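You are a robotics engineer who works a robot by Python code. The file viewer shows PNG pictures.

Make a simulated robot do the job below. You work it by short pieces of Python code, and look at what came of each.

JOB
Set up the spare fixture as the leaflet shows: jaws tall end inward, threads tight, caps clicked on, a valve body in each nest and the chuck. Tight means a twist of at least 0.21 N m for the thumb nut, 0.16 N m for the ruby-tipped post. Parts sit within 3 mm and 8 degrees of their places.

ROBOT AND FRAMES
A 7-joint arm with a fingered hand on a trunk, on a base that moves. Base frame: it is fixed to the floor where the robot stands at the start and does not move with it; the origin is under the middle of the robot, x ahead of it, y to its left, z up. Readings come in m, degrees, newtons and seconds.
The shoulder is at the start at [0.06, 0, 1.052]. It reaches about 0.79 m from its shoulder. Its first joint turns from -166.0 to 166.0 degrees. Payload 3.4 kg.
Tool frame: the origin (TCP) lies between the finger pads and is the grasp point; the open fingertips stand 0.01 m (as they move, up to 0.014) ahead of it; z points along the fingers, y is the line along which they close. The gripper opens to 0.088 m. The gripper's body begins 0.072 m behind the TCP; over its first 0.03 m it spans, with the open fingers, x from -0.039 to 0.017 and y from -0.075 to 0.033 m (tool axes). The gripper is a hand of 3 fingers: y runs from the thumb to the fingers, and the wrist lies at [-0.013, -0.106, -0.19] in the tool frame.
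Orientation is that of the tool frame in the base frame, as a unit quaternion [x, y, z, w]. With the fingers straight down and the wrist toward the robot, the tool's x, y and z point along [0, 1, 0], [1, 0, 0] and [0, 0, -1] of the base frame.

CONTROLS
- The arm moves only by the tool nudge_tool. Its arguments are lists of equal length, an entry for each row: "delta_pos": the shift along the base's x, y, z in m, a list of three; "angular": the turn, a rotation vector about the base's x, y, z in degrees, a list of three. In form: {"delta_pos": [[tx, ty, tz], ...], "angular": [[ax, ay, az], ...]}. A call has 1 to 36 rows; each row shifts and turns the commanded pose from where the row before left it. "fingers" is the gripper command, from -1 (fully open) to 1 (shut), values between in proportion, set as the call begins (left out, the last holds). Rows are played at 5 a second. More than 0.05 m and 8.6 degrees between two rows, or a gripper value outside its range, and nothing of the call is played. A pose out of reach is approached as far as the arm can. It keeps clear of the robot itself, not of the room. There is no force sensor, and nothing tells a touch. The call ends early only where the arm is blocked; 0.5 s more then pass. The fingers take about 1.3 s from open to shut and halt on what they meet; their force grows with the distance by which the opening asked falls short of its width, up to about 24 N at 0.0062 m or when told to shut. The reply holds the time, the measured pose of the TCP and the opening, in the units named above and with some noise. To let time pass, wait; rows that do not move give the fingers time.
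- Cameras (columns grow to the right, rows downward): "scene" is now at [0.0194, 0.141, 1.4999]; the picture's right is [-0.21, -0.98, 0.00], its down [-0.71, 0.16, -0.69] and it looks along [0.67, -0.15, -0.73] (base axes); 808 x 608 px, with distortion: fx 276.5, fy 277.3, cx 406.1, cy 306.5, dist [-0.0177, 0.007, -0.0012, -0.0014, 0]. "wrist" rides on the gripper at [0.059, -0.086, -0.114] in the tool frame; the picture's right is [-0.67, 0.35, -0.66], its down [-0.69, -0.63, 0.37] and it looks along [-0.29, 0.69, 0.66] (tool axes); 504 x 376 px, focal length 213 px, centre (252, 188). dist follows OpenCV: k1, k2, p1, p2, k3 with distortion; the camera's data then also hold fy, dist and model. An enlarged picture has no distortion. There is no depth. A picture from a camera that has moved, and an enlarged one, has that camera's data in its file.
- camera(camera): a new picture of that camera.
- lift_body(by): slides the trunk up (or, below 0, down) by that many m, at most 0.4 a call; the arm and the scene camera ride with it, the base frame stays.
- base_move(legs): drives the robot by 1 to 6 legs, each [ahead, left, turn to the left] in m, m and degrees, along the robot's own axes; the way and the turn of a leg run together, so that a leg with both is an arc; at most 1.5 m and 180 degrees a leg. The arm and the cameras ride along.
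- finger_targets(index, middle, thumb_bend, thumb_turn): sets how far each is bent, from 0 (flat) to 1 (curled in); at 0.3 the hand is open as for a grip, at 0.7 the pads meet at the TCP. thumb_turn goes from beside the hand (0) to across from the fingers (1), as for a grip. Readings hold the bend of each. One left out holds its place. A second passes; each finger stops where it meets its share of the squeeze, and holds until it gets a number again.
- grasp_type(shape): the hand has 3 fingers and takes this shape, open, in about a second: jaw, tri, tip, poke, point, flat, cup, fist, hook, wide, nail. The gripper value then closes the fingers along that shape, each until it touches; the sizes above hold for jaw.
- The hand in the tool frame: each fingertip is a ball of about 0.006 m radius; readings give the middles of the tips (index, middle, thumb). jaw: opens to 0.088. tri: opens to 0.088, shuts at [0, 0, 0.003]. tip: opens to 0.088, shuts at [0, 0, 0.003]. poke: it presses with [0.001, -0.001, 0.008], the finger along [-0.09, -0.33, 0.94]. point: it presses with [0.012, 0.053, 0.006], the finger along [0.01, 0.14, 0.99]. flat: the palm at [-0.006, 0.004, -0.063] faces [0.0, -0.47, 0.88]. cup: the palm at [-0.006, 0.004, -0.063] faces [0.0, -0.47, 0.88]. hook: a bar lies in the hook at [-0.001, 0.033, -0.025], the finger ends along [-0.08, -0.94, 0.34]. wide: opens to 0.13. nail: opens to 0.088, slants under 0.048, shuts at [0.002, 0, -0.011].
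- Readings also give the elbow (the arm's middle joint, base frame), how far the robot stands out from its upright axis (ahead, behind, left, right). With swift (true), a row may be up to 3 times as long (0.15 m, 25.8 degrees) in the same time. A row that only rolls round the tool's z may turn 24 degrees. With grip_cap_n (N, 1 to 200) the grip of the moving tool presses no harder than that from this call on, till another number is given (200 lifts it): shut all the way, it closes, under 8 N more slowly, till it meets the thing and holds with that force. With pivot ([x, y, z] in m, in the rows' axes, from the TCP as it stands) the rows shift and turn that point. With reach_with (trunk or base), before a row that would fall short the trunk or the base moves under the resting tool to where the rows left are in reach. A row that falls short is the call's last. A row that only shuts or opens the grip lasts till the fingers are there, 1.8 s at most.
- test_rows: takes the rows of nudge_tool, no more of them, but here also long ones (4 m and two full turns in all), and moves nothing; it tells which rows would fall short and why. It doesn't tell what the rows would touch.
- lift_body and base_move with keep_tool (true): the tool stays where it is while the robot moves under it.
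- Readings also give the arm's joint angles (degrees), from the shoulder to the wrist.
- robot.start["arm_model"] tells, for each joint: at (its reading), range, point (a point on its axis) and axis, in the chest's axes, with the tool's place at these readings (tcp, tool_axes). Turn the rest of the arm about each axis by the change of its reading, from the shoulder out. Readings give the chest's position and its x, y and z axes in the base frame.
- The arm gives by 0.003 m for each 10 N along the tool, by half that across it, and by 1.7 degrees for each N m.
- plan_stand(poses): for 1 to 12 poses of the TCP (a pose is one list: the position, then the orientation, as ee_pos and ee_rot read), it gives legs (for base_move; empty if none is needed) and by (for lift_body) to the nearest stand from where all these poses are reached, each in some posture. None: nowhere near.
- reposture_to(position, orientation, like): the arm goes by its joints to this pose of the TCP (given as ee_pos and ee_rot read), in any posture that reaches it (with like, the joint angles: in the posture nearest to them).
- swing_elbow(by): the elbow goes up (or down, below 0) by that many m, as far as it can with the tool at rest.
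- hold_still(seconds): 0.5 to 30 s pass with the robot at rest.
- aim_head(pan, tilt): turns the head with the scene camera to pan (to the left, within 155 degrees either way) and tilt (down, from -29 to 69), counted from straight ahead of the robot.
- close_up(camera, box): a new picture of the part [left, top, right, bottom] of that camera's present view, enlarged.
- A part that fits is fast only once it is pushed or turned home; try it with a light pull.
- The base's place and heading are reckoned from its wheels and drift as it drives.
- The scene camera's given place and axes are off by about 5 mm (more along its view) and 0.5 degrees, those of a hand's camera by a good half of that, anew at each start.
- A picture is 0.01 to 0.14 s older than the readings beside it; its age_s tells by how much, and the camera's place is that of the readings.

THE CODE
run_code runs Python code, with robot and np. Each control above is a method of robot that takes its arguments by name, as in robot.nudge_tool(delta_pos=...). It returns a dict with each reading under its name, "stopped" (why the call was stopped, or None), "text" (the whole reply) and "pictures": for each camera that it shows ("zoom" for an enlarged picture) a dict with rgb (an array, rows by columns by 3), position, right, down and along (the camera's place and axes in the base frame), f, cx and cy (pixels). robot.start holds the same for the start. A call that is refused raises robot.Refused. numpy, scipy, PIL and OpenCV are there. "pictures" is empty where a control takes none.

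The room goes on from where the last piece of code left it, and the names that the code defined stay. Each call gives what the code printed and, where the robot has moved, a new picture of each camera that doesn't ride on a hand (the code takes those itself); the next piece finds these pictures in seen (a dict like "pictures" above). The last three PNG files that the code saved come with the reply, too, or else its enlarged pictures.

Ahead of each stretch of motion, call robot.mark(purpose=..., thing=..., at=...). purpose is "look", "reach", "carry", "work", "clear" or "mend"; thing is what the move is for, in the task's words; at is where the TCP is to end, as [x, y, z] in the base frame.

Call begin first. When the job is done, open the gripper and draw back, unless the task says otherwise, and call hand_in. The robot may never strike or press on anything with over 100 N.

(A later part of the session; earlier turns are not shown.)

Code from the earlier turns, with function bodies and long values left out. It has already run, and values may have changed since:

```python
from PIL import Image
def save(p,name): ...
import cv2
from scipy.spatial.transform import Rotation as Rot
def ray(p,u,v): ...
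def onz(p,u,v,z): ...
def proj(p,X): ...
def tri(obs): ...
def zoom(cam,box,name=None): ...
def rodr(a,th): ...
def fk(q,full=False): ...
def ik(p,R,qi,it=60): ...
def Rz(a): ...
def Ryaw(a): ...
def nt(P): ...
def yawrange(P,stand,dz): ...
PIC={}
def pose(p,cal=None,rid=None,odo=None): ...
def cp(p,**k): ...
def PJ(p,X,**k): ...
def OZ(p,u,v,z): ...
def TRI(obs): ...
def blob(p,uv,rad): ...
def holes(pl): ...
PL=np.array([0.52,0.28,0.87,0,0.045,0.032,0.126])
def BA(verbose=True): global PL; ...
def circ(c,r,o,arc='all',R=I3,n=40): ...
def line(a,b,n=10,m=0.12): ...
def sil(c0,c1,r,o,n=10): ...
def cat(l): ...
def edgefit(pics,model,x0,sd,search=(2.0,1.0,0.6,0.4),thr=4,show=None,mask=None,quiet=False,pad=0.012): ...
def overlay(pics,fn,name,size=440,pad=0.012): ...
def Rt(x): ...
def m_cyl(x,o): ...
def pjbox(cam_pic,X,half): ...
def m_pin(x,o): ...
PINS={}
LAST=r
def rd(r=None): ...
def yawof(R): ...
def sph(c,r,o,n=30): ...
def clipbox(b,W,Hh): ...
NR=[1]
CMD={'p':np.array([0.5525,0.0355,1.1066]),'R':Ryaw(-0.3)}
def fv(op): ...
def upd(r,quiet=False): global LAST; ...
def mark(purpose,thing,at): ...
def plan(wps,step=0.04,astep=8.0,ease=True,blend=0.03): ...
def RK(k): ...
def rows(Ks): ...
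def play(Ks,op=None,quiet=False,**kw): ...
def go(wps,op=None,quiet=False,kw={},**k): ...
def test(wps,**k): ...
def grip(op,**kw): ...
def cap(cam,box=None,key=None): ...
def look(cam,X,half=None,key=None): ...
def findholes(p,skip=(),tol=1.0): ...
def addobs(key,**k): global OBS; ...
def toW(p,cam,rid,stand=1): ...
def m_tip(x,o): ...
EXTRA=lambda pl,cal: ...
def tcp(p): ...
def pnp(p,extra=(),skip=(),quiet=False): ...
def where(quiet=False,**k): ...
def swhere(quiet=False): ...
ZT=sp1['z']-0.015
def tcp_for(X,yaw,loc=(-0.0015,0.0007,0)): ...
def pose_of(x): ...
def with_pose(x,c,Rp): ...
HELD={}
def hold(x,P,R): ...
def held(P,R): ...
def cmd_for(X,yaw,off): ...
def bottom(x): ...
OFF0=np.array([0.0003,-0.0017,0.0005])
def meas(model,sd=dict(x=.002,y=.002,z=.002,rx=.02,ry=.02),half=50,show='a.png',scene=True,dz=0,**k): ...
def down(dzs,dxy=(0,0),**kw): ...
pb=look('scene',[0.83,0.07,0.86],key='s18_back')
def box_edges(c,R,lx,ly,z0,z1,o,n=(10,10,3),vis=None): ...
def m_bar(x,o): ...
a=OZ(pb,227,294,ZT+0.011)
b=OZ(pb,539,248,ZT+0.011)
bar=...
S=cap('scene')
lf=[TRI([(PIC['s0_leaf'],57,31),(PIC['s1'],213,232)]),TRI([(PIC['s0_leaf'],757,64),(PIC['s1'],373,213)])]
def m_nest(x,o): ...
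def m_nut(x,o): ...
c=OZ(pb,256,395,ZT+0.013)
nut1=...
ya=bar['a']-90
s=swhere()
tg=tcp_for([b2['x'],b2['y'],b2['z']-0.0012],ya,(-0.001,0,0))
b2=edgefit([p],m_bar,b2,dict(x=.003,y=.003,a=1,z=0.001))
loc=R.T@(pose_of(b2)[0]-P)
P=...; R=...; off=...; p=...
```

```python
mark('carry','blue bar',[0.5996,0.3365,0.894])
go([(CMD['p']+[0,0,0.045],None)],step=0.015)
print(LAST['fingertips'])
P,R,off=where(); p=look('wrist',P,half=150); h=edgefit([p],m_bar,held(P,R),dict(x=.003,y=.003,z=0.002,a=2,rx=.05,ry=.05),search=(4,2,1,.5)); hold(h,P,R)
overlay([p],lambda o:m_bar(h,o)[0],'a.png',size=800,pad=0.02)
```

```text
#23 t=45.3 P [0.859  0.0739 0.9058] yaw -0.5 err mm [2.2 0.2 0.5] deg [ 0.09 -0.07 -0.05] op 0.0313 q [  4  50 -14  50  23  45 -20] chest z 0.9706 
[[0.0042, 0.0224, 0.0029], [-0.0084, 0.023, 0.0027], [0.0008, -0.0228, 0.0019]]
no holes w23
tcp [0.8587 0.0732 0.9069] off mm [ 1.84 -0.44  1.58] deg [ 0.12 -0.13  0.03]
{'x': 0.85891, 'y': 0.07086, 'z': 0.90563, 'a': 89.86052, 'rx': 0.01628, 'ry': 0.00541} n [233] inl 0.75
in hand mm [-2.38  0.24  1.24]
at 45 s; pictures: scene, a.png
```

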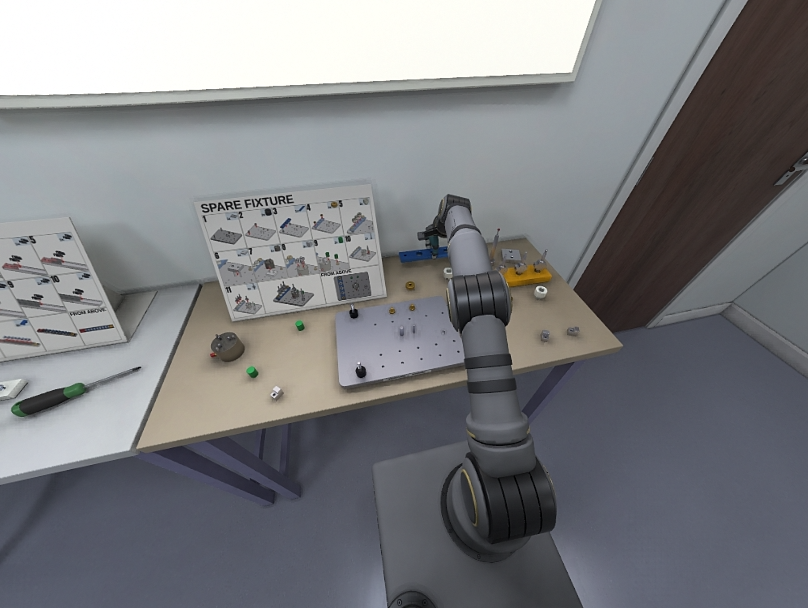

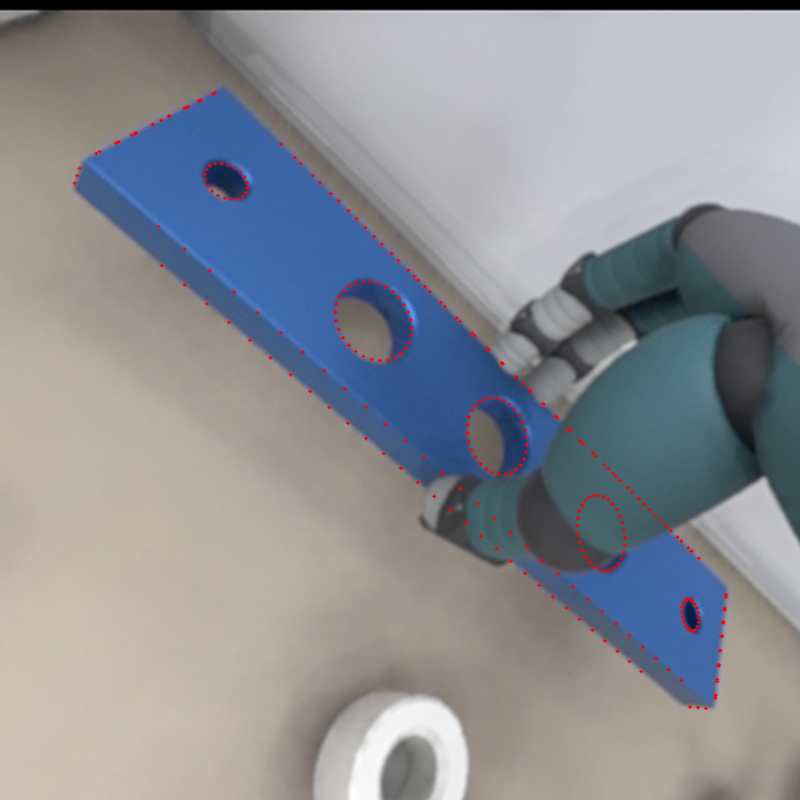

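```python
mark('mend','blue bar',[0.857,0.073,0.8595])
go([(CMD['p']+[0,0,-0.0435],None)],step=0.013)
grip(0.044)
down([0.002,0.004,0.0048],(0,-0.001))
P,R,off=where()
p=look('wrist',P,half=150); b2=edgefit([p],m_bar,b2,dict(x=.003,y=.003,a=1,z=0.002),search=(4,2,1,.5))
loc=R.T@(pose_of(b2)[0]-P); print('loc',loc*1e3, LAST['fingertips'])
overlay([p],lambda o:m_bar(b2,o)[0],'a.png',size=800,pad=0.02)
```

```text
#24 t=47.1 P [0.8584 0.0736 0.8635] yaw -0.5 err mm [ 1.5 -0.1  1.7] deg [ 0.09 -0.07 -0.05] op 0.0313 q [  4  52 -12  55  24  39 -22] chest z 0.9706 
#25 t=48.2 P [0.8594 0.0731 0.8643] yaw -0.5 err mm [ 2.6 -0.6  2.5] deg [ 0.09 -0.07 -0.05] op 0.0435 q [  4  52 -12  55  24  39 -22] chest z 0.9706 
#26 t=49.2 P [0.8586 0.0737 0.8598] yaw -0.5 err mm [1.8 1.1 2.8] deg [ 0.09 -0.07 -0.05] op 0.0437 q [  4  52 -12  55  24  38 -23] chest z 0.9707 
no holes w26
tcp [0.8585 0.0719 0.8607] off mm [ 1.61 -0.79  3.66] deg [ 0.15 -0.27  0.07]
{'x': 0.85869, 'y': 0.07036, 'z': 0.86223, 'a': 89.96087} n [242] inl 0.74
loc [-1.5191  0.2574 -1.5785] [[0.0055, 0.0284, 0.0031], [-0.0102, 0.0279, 0.0023], [0.0002, -0.0297, 0.0032]]
at 49 s; pictures: scene, a.png
```

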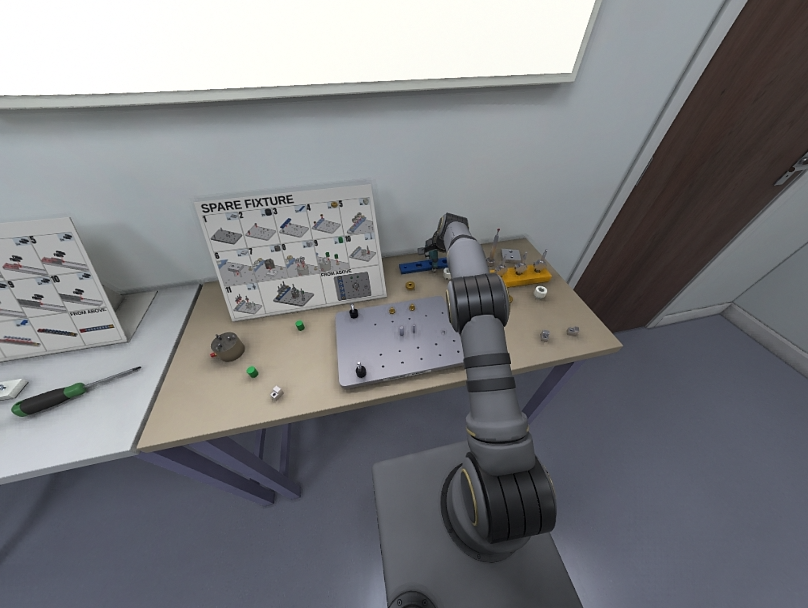

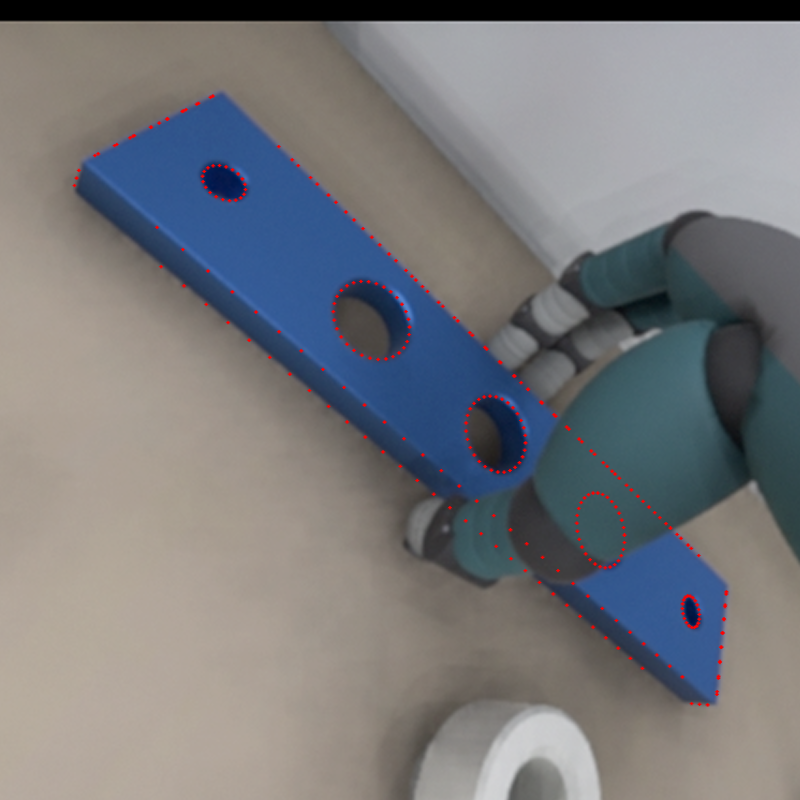

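```python
grip(0.024); print(LAST['fingertips'])
P,R,off=where(); p=look('wrist',P,half=150); h=edgefit([p],m_bar,b2,dict(x=.003,y=.003,z=0.002,a=2,rx=.01,ry=.01),search=(4,2,1,.5)); hold(h,P,R)
mark('carry','blue bar',[0.5996,0.3365,0.894])
go([(CMD['p']+[0,0,0.05],None)],step=0.015)
print(LAST['fingertips'])
P,R,off=where(); p=look('wrist',P,half=150); h=edgefit([p],m_bar,held(P,R),dict(x=.003,y=.003,z=0.002,a=2,rx=.05,ry=.05),search=(4,2,1,.5)); hold(h,P,R)
overlay([p],lambda o:m_bar(h,o)[0],'a.png',size=800,pad=0.02)
```

```text
#27 t=50.1 P [0.8582 0.0734 0.8596] yaw -0.5 err mm [1.4 0.7 2.6] deg [ 0.19 -0.13 -0.15] op 0.0343 q [  4  52 -12  55  24  38 -23] chest z 0.9706 
[[0.0053, 0.0211, 0.0035], [-0.0112, 0.0226, 0.003], [-0.0002, -0.0241, 0.0024]]
no holes w27
tcp [0.858  0.0715 0.8605] off mm [ 1.15 -1.18  3.5 ] deg [ 0.17 -0.19  0.05]
{'x': 0.85697, 'y': 0.07036, 'z': 0.86211, 'a': 89.9876} n [241] inl 0.75
in hand mm [-1.14 -1.01 -1.61]
#28 t=51.7 P [0.8584 0.0738 0.9076] yaw -0.5 err mm [1.6 1.1 0.6] deg [ 0.19 -0.13 -0.15] op 0.0289 q [  4  50 -13  50  22  45 -20] chest z 0.9706 
[[0.0053, 0.0211, 0.0035], [-0.0087, 0.021, 0.0028], [-0.0002, -0.0241, 0.0024]]
no holes w28
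tcp [0.8578 0.0713 0.9071] off mm [ 0.97 -1.42  0.06] deg [ 0.13  0.01 -0.05]
{'x': 0.85675, 'y': 0.07045, 'z': 0.90807, 'a': 89.56936, 'rx': 0.00992, 'ry': 0.00903} n [228] inl 0.72
in hand mm [-0.81 -1.06 -1.02]
at 52 s; pictures: scene, a.png
```

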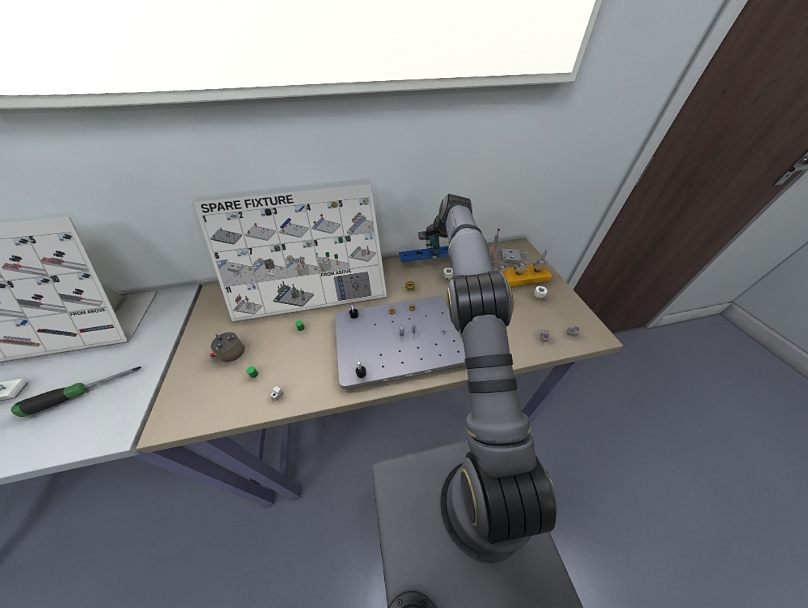

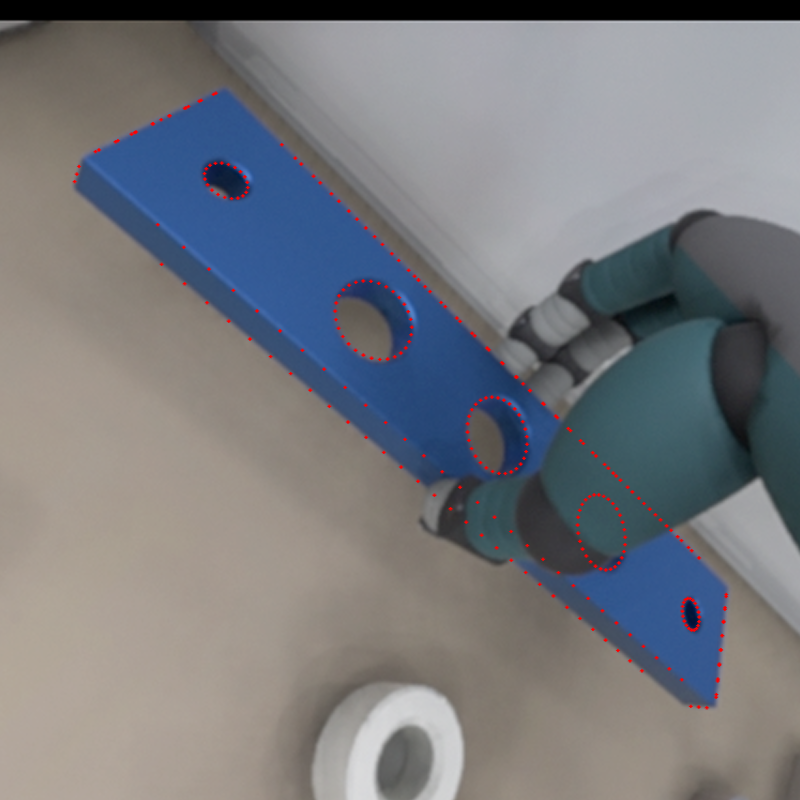

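```python
sN=pose_of(PINS['studN'])[0]; sF=pose_of(PINS['studF'])[0]; mid=(sN+sF)/2; ab=np.degrees(np.arctan2(*(sN-sF)[1::-1]))%360
def aim(X,a,off,flat=True):
    """command (pos,yaw,tilt) that puts the held part's origin at X, level, at heading a"""
    Rt_=Rz(a)@HELD['R'].T; yw=yawof(Rt_); w=np.degrees(Rot.from_matrix(Rt_@Ryaw(yw).T).as_rotvec())
    return np.array(X)-Rt_@HELD['c']-off, yw, w[:2]
tg,yw,tl=aim(mid+[0,0,0.0115+0.006],ab,np.array([0.001,-0.0013,0.0003])); print(tg,yw,tl)
go([([0.835,0.09,0.98],5),([0.68,0.19,0.985],50),(tg+[0.003,-0.01,0.02],yw-2,tl*0.7),(tg,yw,tl*0.7)],step=0.04,astep=7)
P,R,off=where(); s=swhere(); ps=look('scene',mid,key='s%d_bar'%NR[0]); p=look('wrist',P,half=150)
h=edgefit([p,ps],m_bar,held(P,R),dict(x=.003,y=.003,z=0.002,a=2,rx=.03,ry=.03),search=(3,2,1,.5)); hold(h,P,R)
overlay([p,ps],lambda o:m_bar(h,o)[0],'a.png',size=800,pad=0.015)
def barerr(h):
    c,Rp=pose_of(h)
    for s_,t in((1,sN),(-1,sF)): print('hole-stud mm',np.round((c+Rp[:,0]*s_*h['d']-Rp[:,2]*0.0115-t)*1e3,2))
barerr(h)
```

```text
[0.5978 0.3389 0.9284] 89.58178767274899 [ 0.5102 -0.4397]
#29 t=55.5 P [0.5979 0.3396 0.9288] yaw 89.4 err mm [0.1 0.7 0.4] deg [ 0.06 -0.09 -0.23] op 0.0291 q [  0  13  13 102  39  62 -96] chest z 0.9705 
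w29 holes 4 med 0.04 corr [ 0.32 -0.46 -1.09] [-0.04  0.08  0.  ]
tcp [0.5989 0.3394 0.9286] off mm [1.09 0.53 0.25] deg [ 0.03 -0.02 -0.15]
s29 holes 15 med 0.03 corr [-0.01  0.07  0.24] [ 0.    0.03 -0.  ]
{'x': 0.59988, 'y': 0.33797, 'z': 0.92978, 'a': 179.75471, 'rx': -0.00889, 'ry': 0.00908} n [228, 229] inl 0.60
in hand mm [-0.97 -1.42 -1.14]
hole-stud mm [0.33 1.13 6.95]
hole-stud mm [-0.05  1.61  5.21]
at 56 s; pictures: scene, a.png
```

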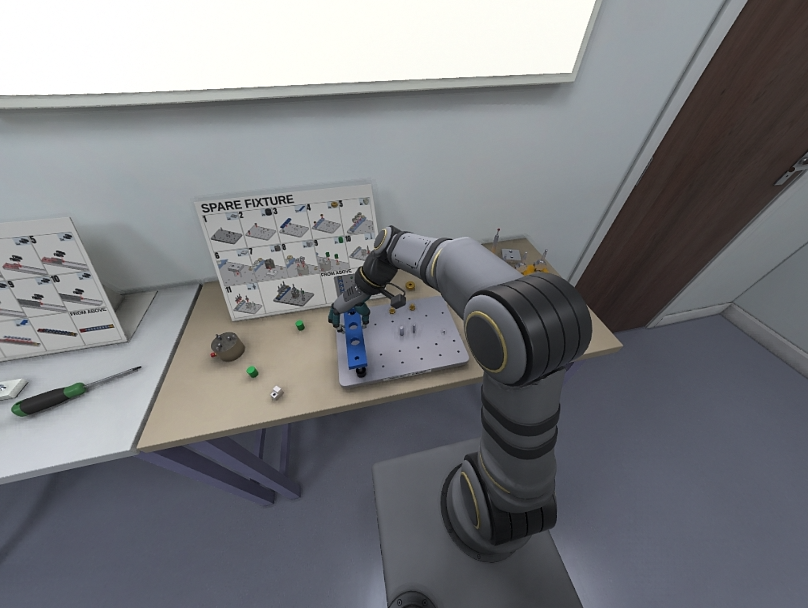

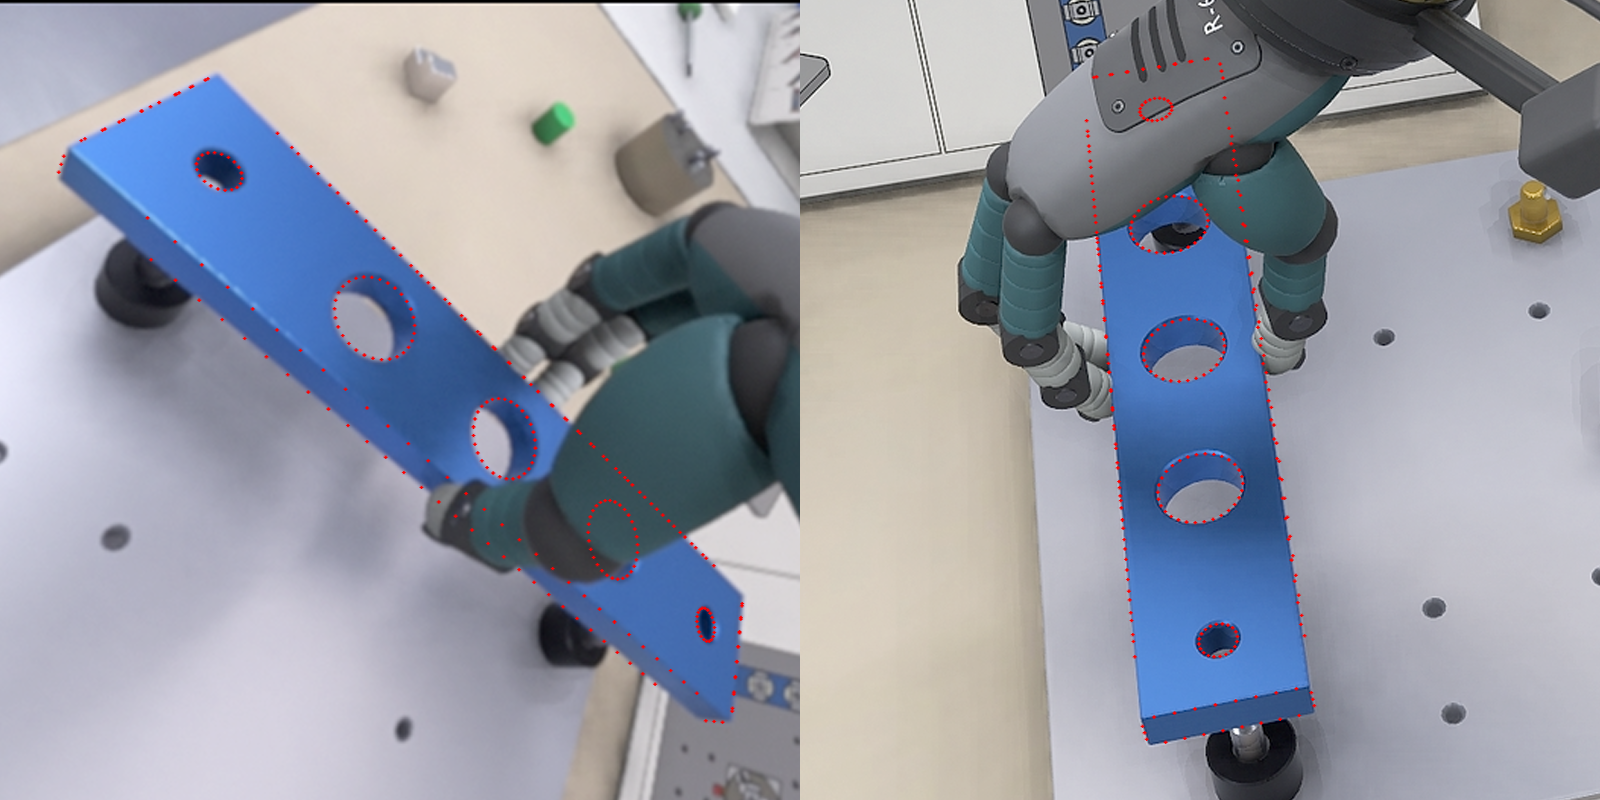

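```python
def measbar():
    P,R,off=where(); s=swhere(True); ps=look('scene',mid); p=look('wrist',P,half=150)
    h=edgefit([p,ps],m_bar,held(P,R),dict(x=.003,y=.003,z=0.002,a=2,rx=.03,ry=.03,W=.001,L=.001),search=(2,1,.6,.4)); hold(h,P,R)
    overlay([p,ps],lambda o:m_bar(h,o)[0],'a.png',size=700,pad=0.015); barerr(h); return h
go([(CMD['p']+[-0.0002,-0.0016,-0.0045],CMD['yaw']-0.15,CMD['tilt']+[0,-0.4])])
h=measbar()
```

```text
#30 t=56.2 P [0.5988 0.3371 0.9242] yaw 89.2 err mm [ 1.2 -0.1  0.3] deg [-0.11 -0.06 -0.21] op 0.0291 q [  1  13  13 103  39  61 -96] chest z 0.9705 
w30 holes 4 med 0.05 corr [-0.07 -0.14 -0.71] [-0.02  0.1  -0.01]
tcp [0.5985 0.3369 0.9243] off mm [ 0.82 -0.33  0.42] deg [-0.09 -0.06 -0.06]
{'x': 0.59921, 'y': 0.3357, 'z': 0.92535, 'a': 179.02809, 'L': 0.20952, 'W': 0.03752, 'rx': 0.00454, 'ry': 0.00352} n [227, 221] inl 0.65
in hand mm [-0.78 -1.23 -1.03]
hole-stud mm [-0.27  0.12  2.04]
hole-stud mm [-0.67 -1.61  1.25]
at 56 s; pictures: scene, a.png
```

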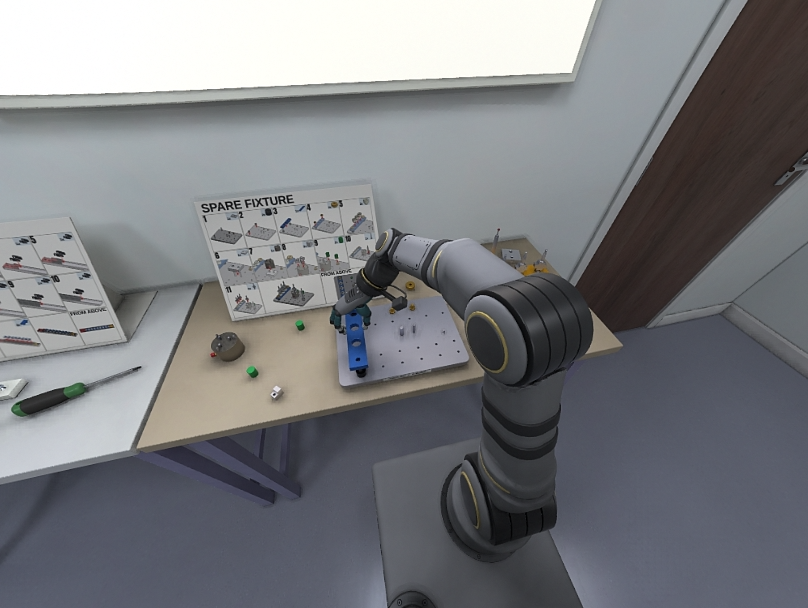

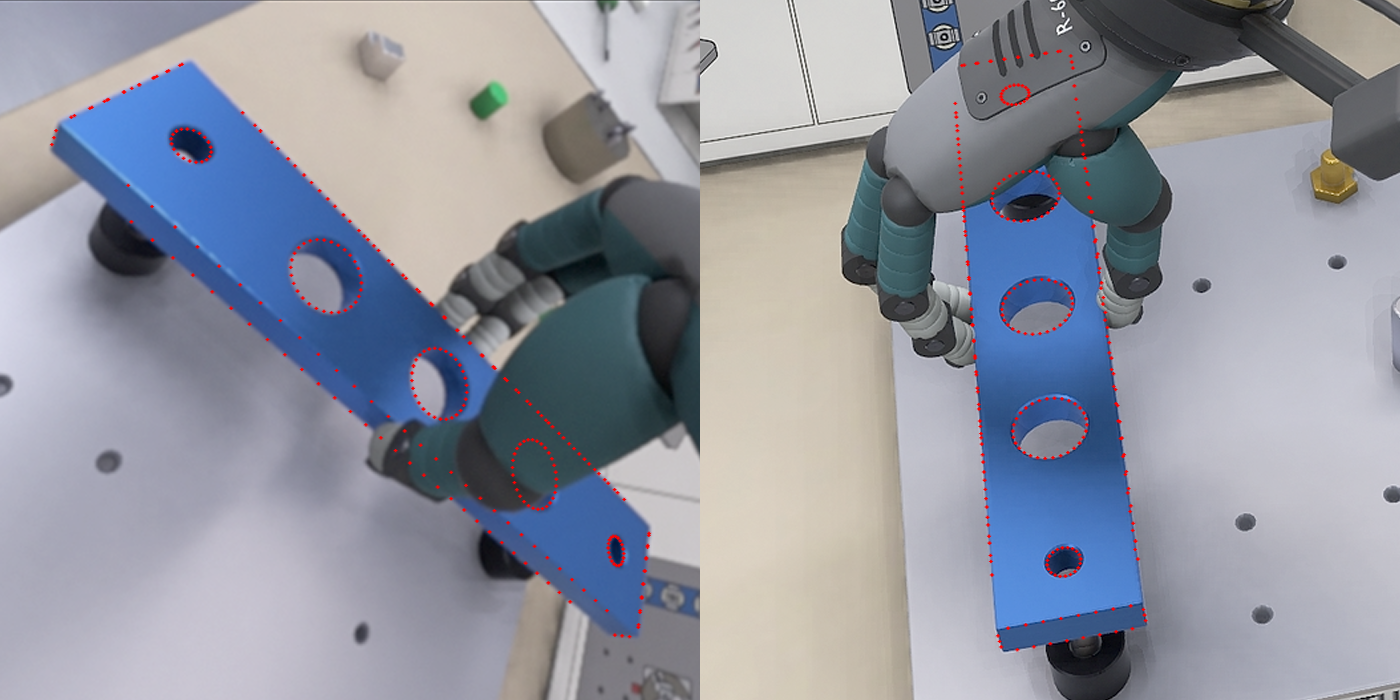

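```python
c,Rp=pose_of(h)
pN=look('wrist',c+Rp[:,0]*0.085-[0,0,0.01],half=65); pF=look('wrist',c-Rp[:,0]*0.085-[0,0,0.015],half=40); pM=look('wrist',c+Rp[:,0]*0.02,half=60)
h2=edgefit([pN,pF,pM],m_bar,h,dict(x=.003,y=.003,z=0.002,a=2,rx=.03,ry=.03,W=.001,L=.001,h=.001,rs=.0005,rb=.0005),search=(1.5,1,.6,.4)); barerr(h2)
def ov(p,X,name=None,k=1.6):
    im=cv2.resize(p['rgb'],None,fx=k,fy=k,interpolation=cv2.INTER_CUBIC)
    for q in (PJ(p,X)+0.5)*k-0.5:
        if np.all(np.abs(q)<5000): cv2.circle(im,(int(q[0]*16),int(q[1]*16)),20,(255,0,0),-1,cv2.LINE_AA,4)
    if name: Image.fromarray(im).save(name)
    return im
f=lambda p:np.vstack([m_bar(h2,pose(p)[0])[0],m_pin(PINS['studN'],pose(p)[0])[0],m_pin(PINS['studF'],pose(p)[0])[0]])
Image.fromarray(np.hstack([ov(pN,f(pN)),ov(pF,f(pF))])).save('a.png')
d=np.abs(PIC['w29']['rgb'].astype(int)-PIC['w30']['rgb'].astype(int)).clip(0,60)*4
Image.fromarray(d.astype(np.uint8)).resize((1008,752)).save('b.png')
```

```text
{'x': 0.59903, 'y': 0.33524, 'z': 0.92619, 'a': 178.99853, 'L': 0.20883, 'W': 0.03722, 'h': 0.01143, 'rs': 0.00489, 'rb': 0.01052, 'rx': 0.00228, 'ry': 0.00378} n [105, 75, 104] inl 0.72
hole-stud mm [-0.45 -0.32  2.9 ]
hole-stud mm [-0.85 -2.15  2.08]
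at 56 s; pictures: a.png, b.png
```

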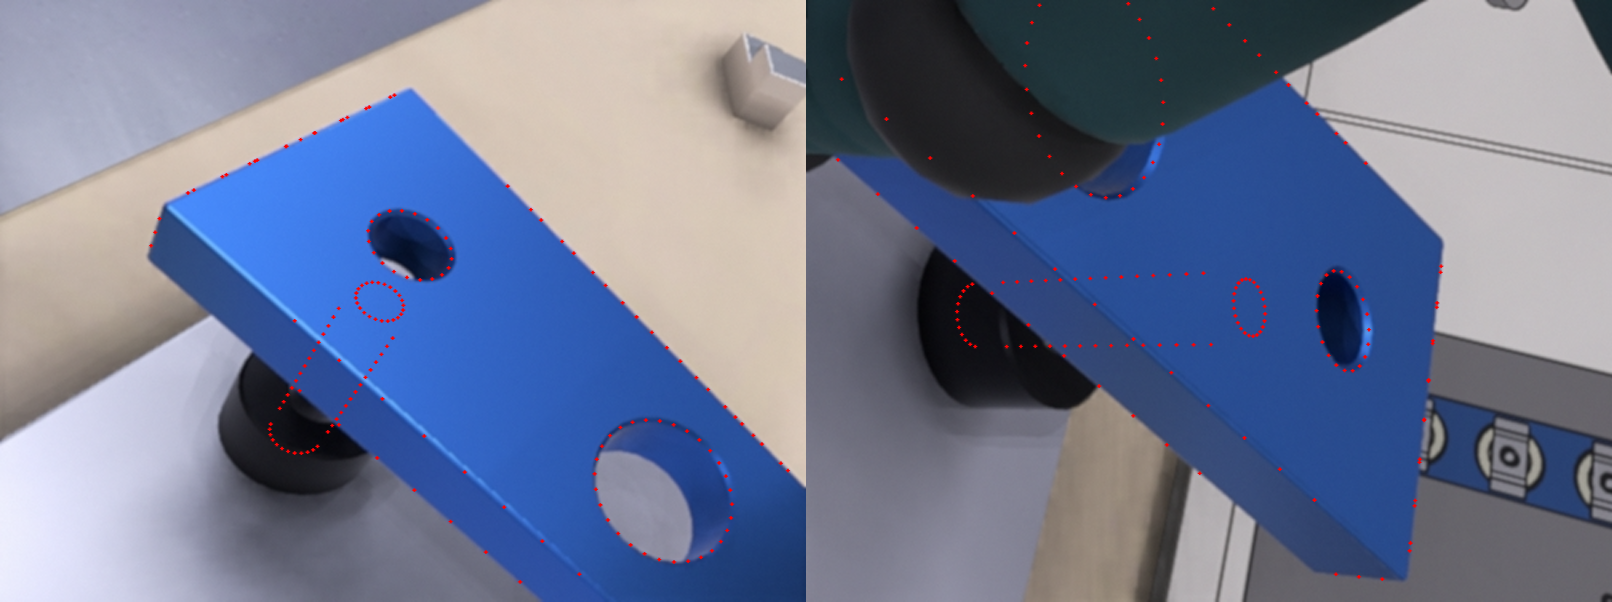

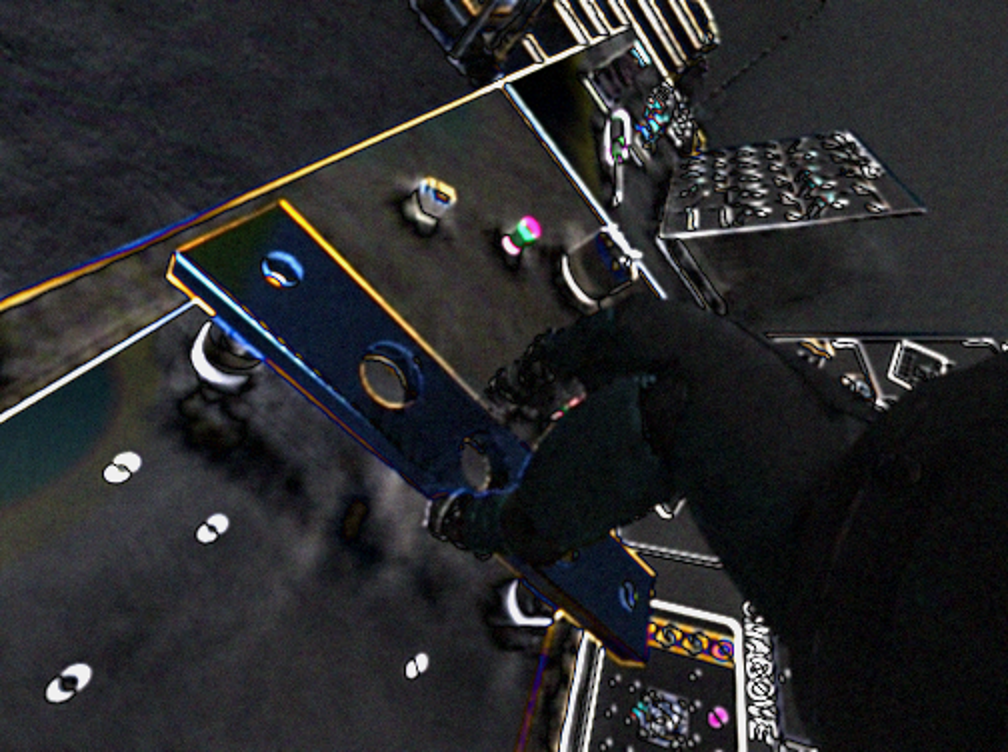

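```python
p0=CMD['p']+[0.0005,0.0010,0]; yw=CMD['yaw']+0.5; t=CMD['tilt']
play(np.array([np.r_[p0-[0,0,dz],yw,t] for dz in(0,0.0005,0.002,0.0035,0.005,0.007)]))
h=measbar()
```

```text
#31 t=57.7 P [0.5984 0.3377 0.9177] yaw 89.8 err mm [ 0.3 -0.6  0.8] deg [-0.11 -0.06 -0.13] op 0.0291 q [  1  14  13 103  39  60 -97] chest z 0.9705 
w31 holes 4 med 0.05 corr [-0.12  0.18 -0.61] [-0.    0.08  0.04]
tcp [0.5993 0.3382 0.9173] off mm [ 1.2  -0.1   0.45] deg [-0.1  -0.01 -0.05]
{'x': 0.59998, 'y': 0.33696, 'z': 0.91837, 'a': 179.31307, 'L': 0.20954, 'W': 0.03752, 'rx': 0.00333, 'ry': 0.00661} n [228, 221] inl 0.68
in hand mm [-0.66 -1.21 -1.03]
hole-stud mm [ 0.47  0.93 -4.67]
hole-stud mm [ 0.08  0.07 -6.  ]
at 58 s; pictures: scene, a.png
```

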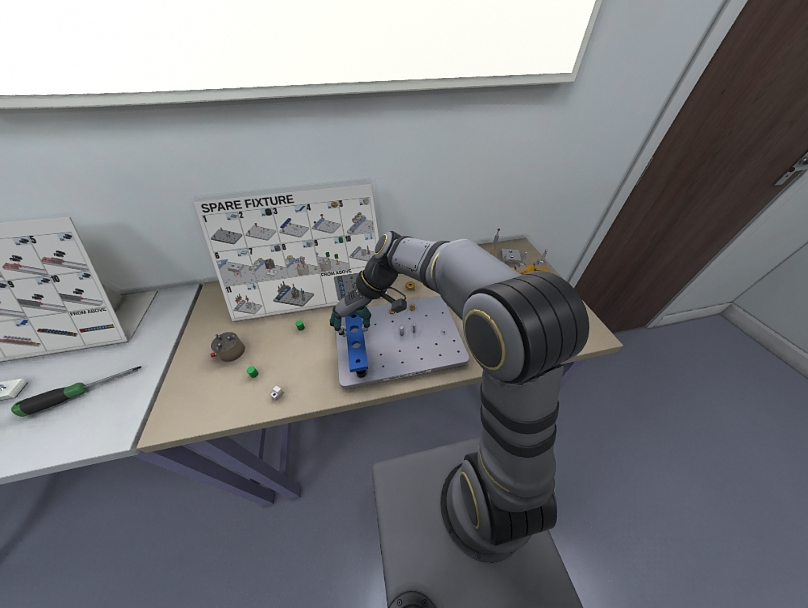

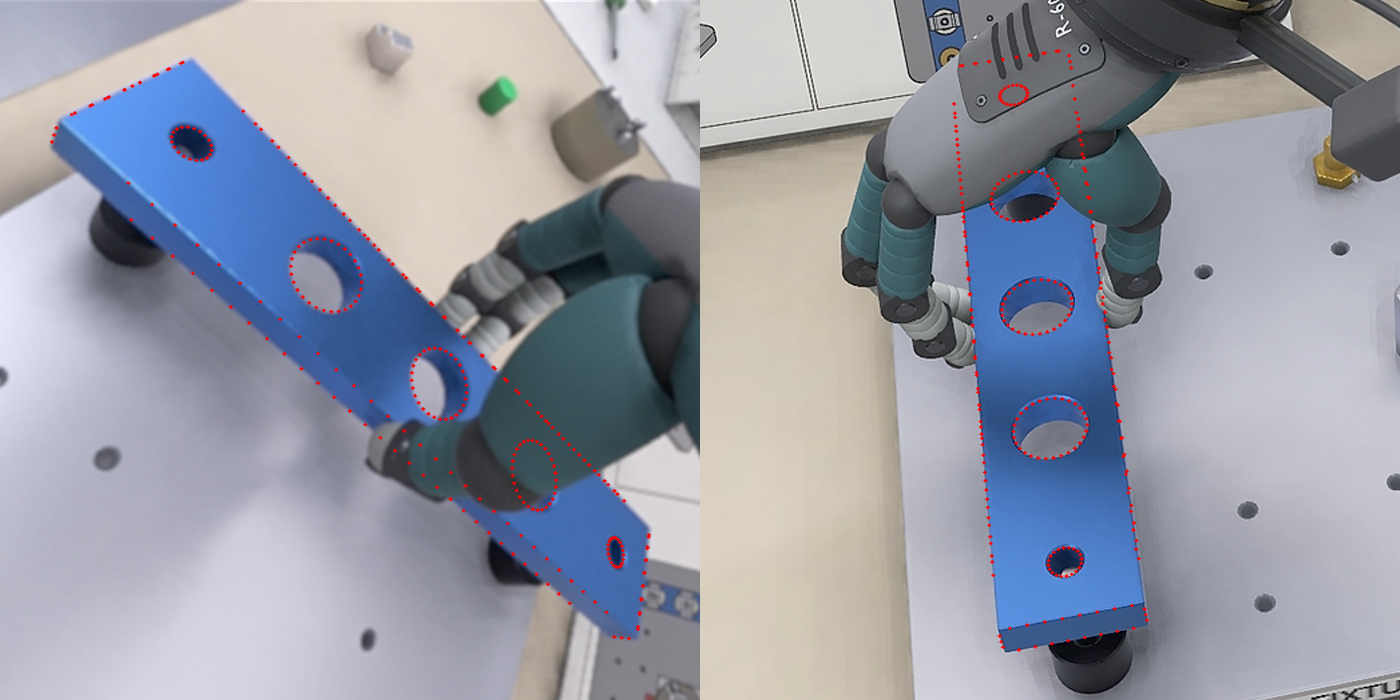

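```python
go([(CMD['p']+[-0.0003,-0.0004,-0.0255],None)],step=0.006)
h=measbar(); print('top above plate',(h['z']-PL[2])*1e3)
```

```text
#32 t=59.1 P [0.5982 0.3391 0.8933] yaw 89.8 err mm [0.4 1.3 1.9] deg [-0.09 -0.18 -0.13] op 0.0291 q [   1   16   13  105   40   57 -100] chest z 0.9706 
w32 holes 4 med 0.03 corr [ 0.29  0.64 -0.82] [0.01 0.06 0.05]
tcp [0.5991 0.3374 0.8935] off mm [ 1.3  -0.43  2.07] deg [-0.12 -0.07 -0.09]
{'x': 0.60021, 'y': 0.33624, 'z': 0.89482, 'a': 179.30505, 'L': 0.20969, 'W': 0.03753, 'rx': 0.00491, 'ry': 0.00147} n [216, 203] inl 0.71
in hand mm [-1.1  -1.19 -1.35]
hole-stud mm [  0.75   0.25 -28.67]
hole-stud mm [  0.36  -0.64 -29.09]
top above plate 27.196996103597158
at 59 s; pictures: scene, a.png
```

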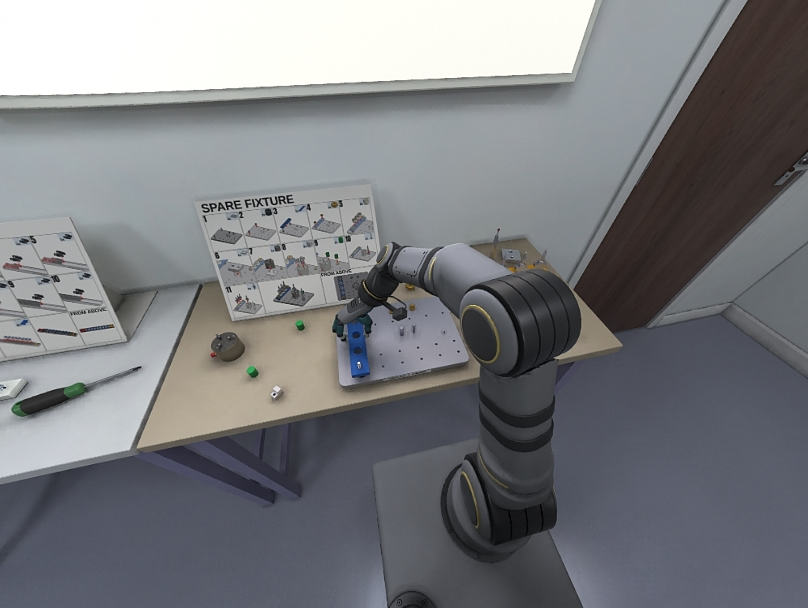

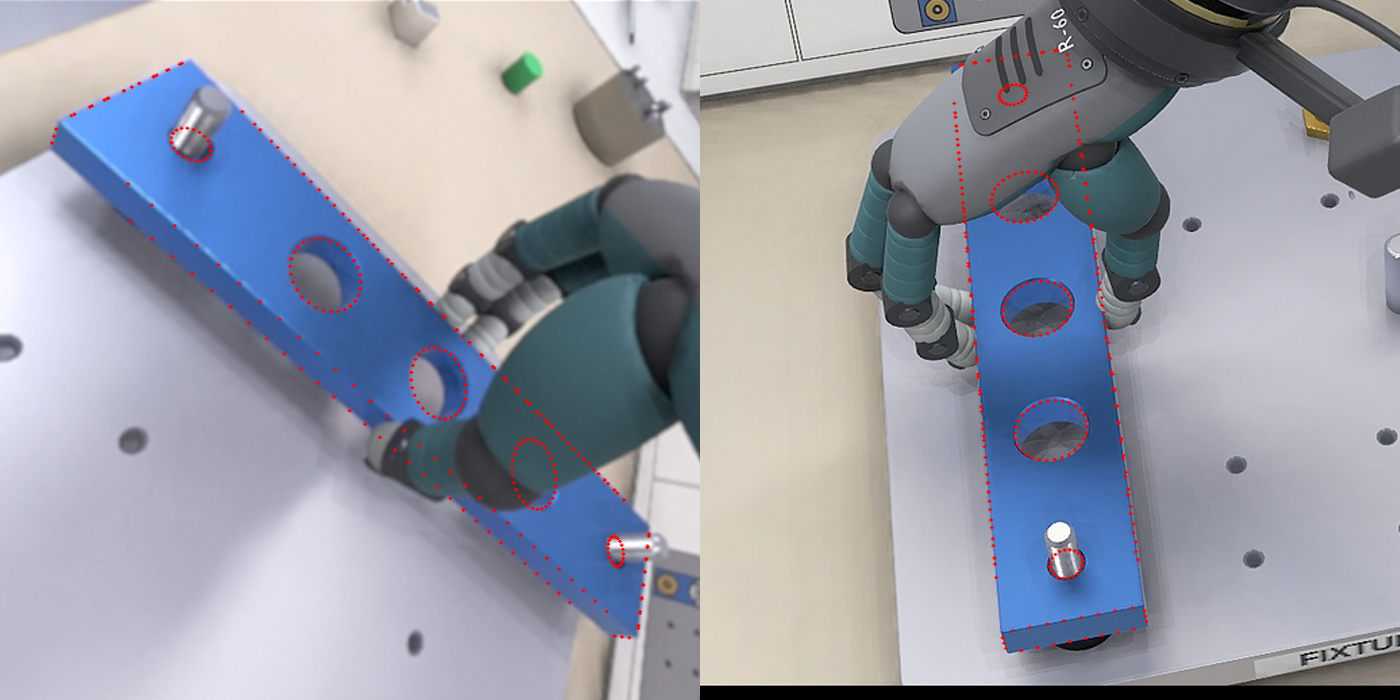

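```python
barP=dict(h)
mark('clear','blue bar',CMD['p']+[0,0,0.045])
grip(0.052)
tg=tcp_for([nut1['x'],nut1['y'],nut1['z']-0.0012],25,(-0.002,0.0005,0))
mark('reach','thumb nut',tg)
OFF0=np.array([0.001,-0.001,0.0003])
go([(CMD['p']+[0,0,0.05],89,np.zeros(2)),(tg-OFF0+[-0.02,0.015,0.07],30),(tg-OFF0+[0,0,0.022],25)],step=0.04,blend=0.025)
P,R,off=where()
p=look('wrist',[nut1['x'],nut1['y'],0.858],half=36); s=swhere(); ps=look('scene',pose_of(nut1)[0])
n1=edgefit([p,pb,PIC['s0_back']],m_nut,nut1,dict(x=.003,y=.003,z=.002,r=.001,ri=.001,h1=.001),search=(3,2,1,.5),show='a.png')
save(p,'c.png'); save(s,'b.png')
```

```text
#33 t=60.5 P [0.5993 0.3371 0.8926] yaw 89.8 err mm [ 1.4 -0.8  1.2] deg [-0.09 -0.18 -0.13] op 0.0515 q [   1   16   13  106   40   57 -101] chest z 0.9705 
#34 t=63.3 P [0.7736 0.1654 0.8855] yaw 24.9 err mm [1.1 0.2 1.2] deg [ 0.02 -0.26 -0.07] op 0.0515 q [  4  31  -2  85  34  36 -54] chest z 0.9705 
no holes w34
tcp [0.7741 0.1633 0.8858] off mm [ 1.73 -1.92  1.41] deg [ 0.08 -0.38 -0.05]
s34 holes 15 med 0.03 corr [-0.45  0.24 -0.02] [-0.02 -0.02 -0.  ]
{'x': 0.7754, 'y': 0.16236, 'z': 0.8634, 'r': 0.01416, 'ri': 0.00428, 'h1': 0.00841} n [80, 80, 80] inl 0.68
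at 63 s; pictures: scene, a.png, c.png, b.png
```

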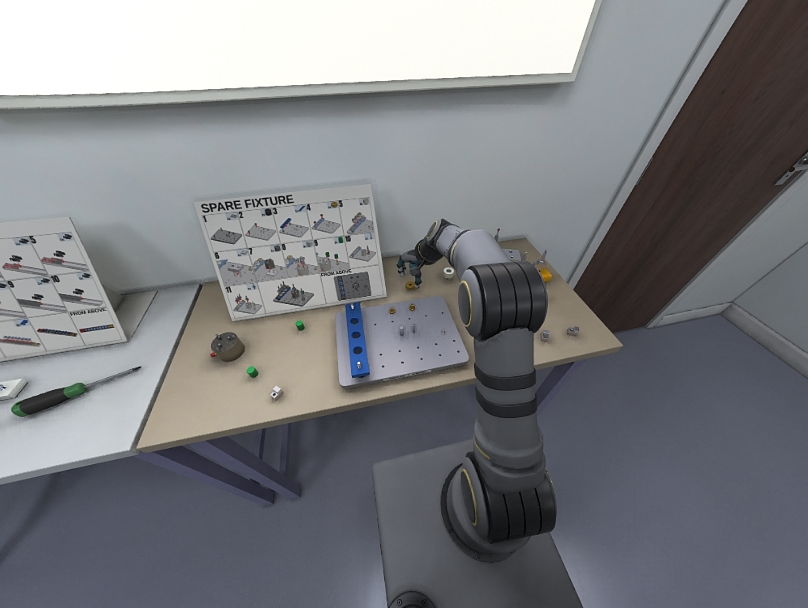

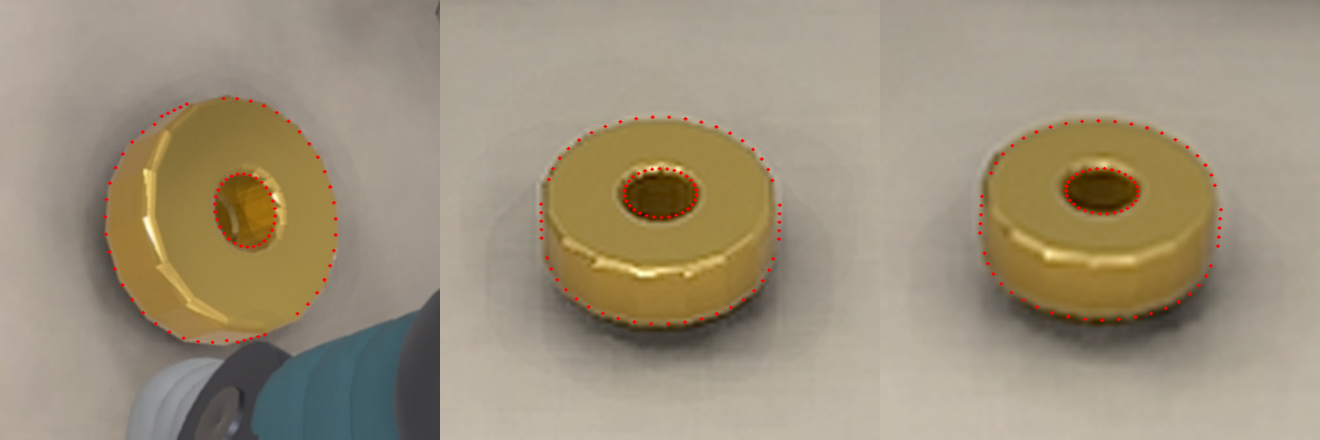

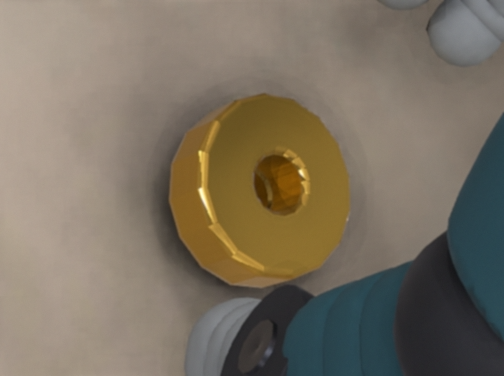

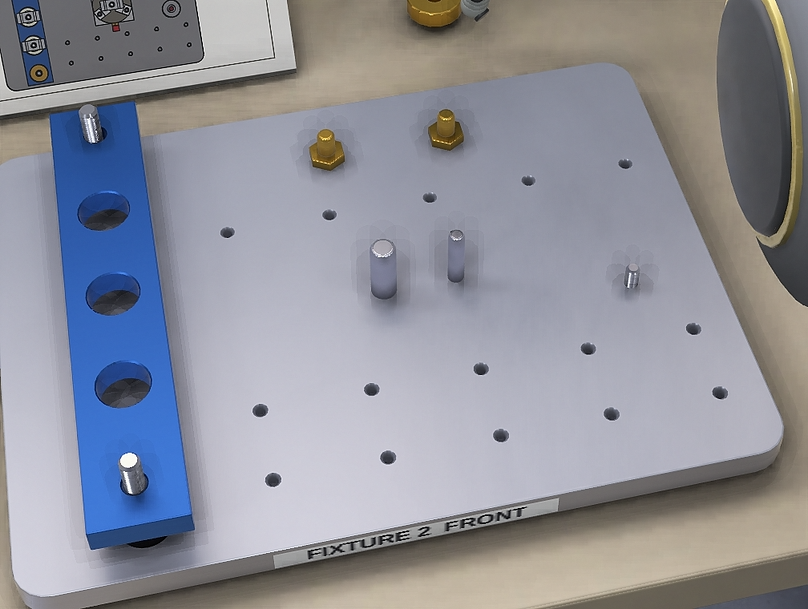

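```python
def polyarc(c,r,o,R,N,a0,a1,n):
    d=R.T@(o-c); b=np.arctan2(d[1],d[0]); a=b+np.radians(np.linspace(a0,a1,n)); s=2*np.pi/N
    m=(np.floor(a/s)+0.5)*s; rr=r*np.cos(s/2)/np.cos(a-m)
    return c+np.stack([rr*np.cos(a),rr*np.sin(a),0*a],1)@R.T, np.stack([-np.sin(m),np.cos(m),0*m],1)@R.T
def m_nut(x,o):
    c,R=pose_of(x); z=R[:,2]; ch=0.0008
    return cat([polyarc(c,x['r']-ch,o,R,16,125,235,36),polyarc(c-z*ch,x['r'],o,R,16,90,120,8),polyarc(c-z*ch,x['r'],o,R,16,240,270,8),circ(c,x['ri'],o,'all',R,30),polyarc(c-z*(x['h1']-ch),x['r'],o,R,16,-85,85,50)])
g=dict(n1,r=0.0143,ri=0.0049,h1=0.009,h=0.0135)
best=[edgefit([p],m_nut,dict(g,a=a),dict(x=.001,y=.001,z=.0003,r=.0005,ri=.0003,h1=.001,a=8),search=(1,.6,.4,.3)) for a in(0,6,11,17)]
n1=best[0]
overlay([p]*3,lambda o:m_nut(n1,o)[0],'a.png',pad=0.003)
Image.fromarray(np.hstack([ov(p,m_nut(b,pose(p)[0])[0],k=2.4)[180:760,360:880] for b in best[:3]])).save('a.png')
```

```text
{'x': 0.77588, 'y': 0.16214, 'z': 0.86339, 'r': 0.01413, 'ri': 0.0047, 'h1': 0.0095, 'a': -0.21712} n [132] inl 0.77
{'x': 0.77589, 'y': 0.16214, 'z': 0.8634, 'r': 0.01412, 'ri': 0.00473, 'h1': 0.00954, 'a': -0.21514} n [132] inl 0.80
{'x': 0.77588, 'y': 0.16214, 'z': 0.86339, 'r': 0.01413, 'ri': 0.00471, 'h1': 0.00948, 'a': 22.25205} n [132] inl 0.77
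{'x': 0.77588, 'y': 0.16214, 'z': 0.86339, 'r': 0.01413, 'ri': 0.0047, 'h1': 0.00949, 'a': 22.27698} n [132] inl 0.77
at 63 s; pictures: a.png
```

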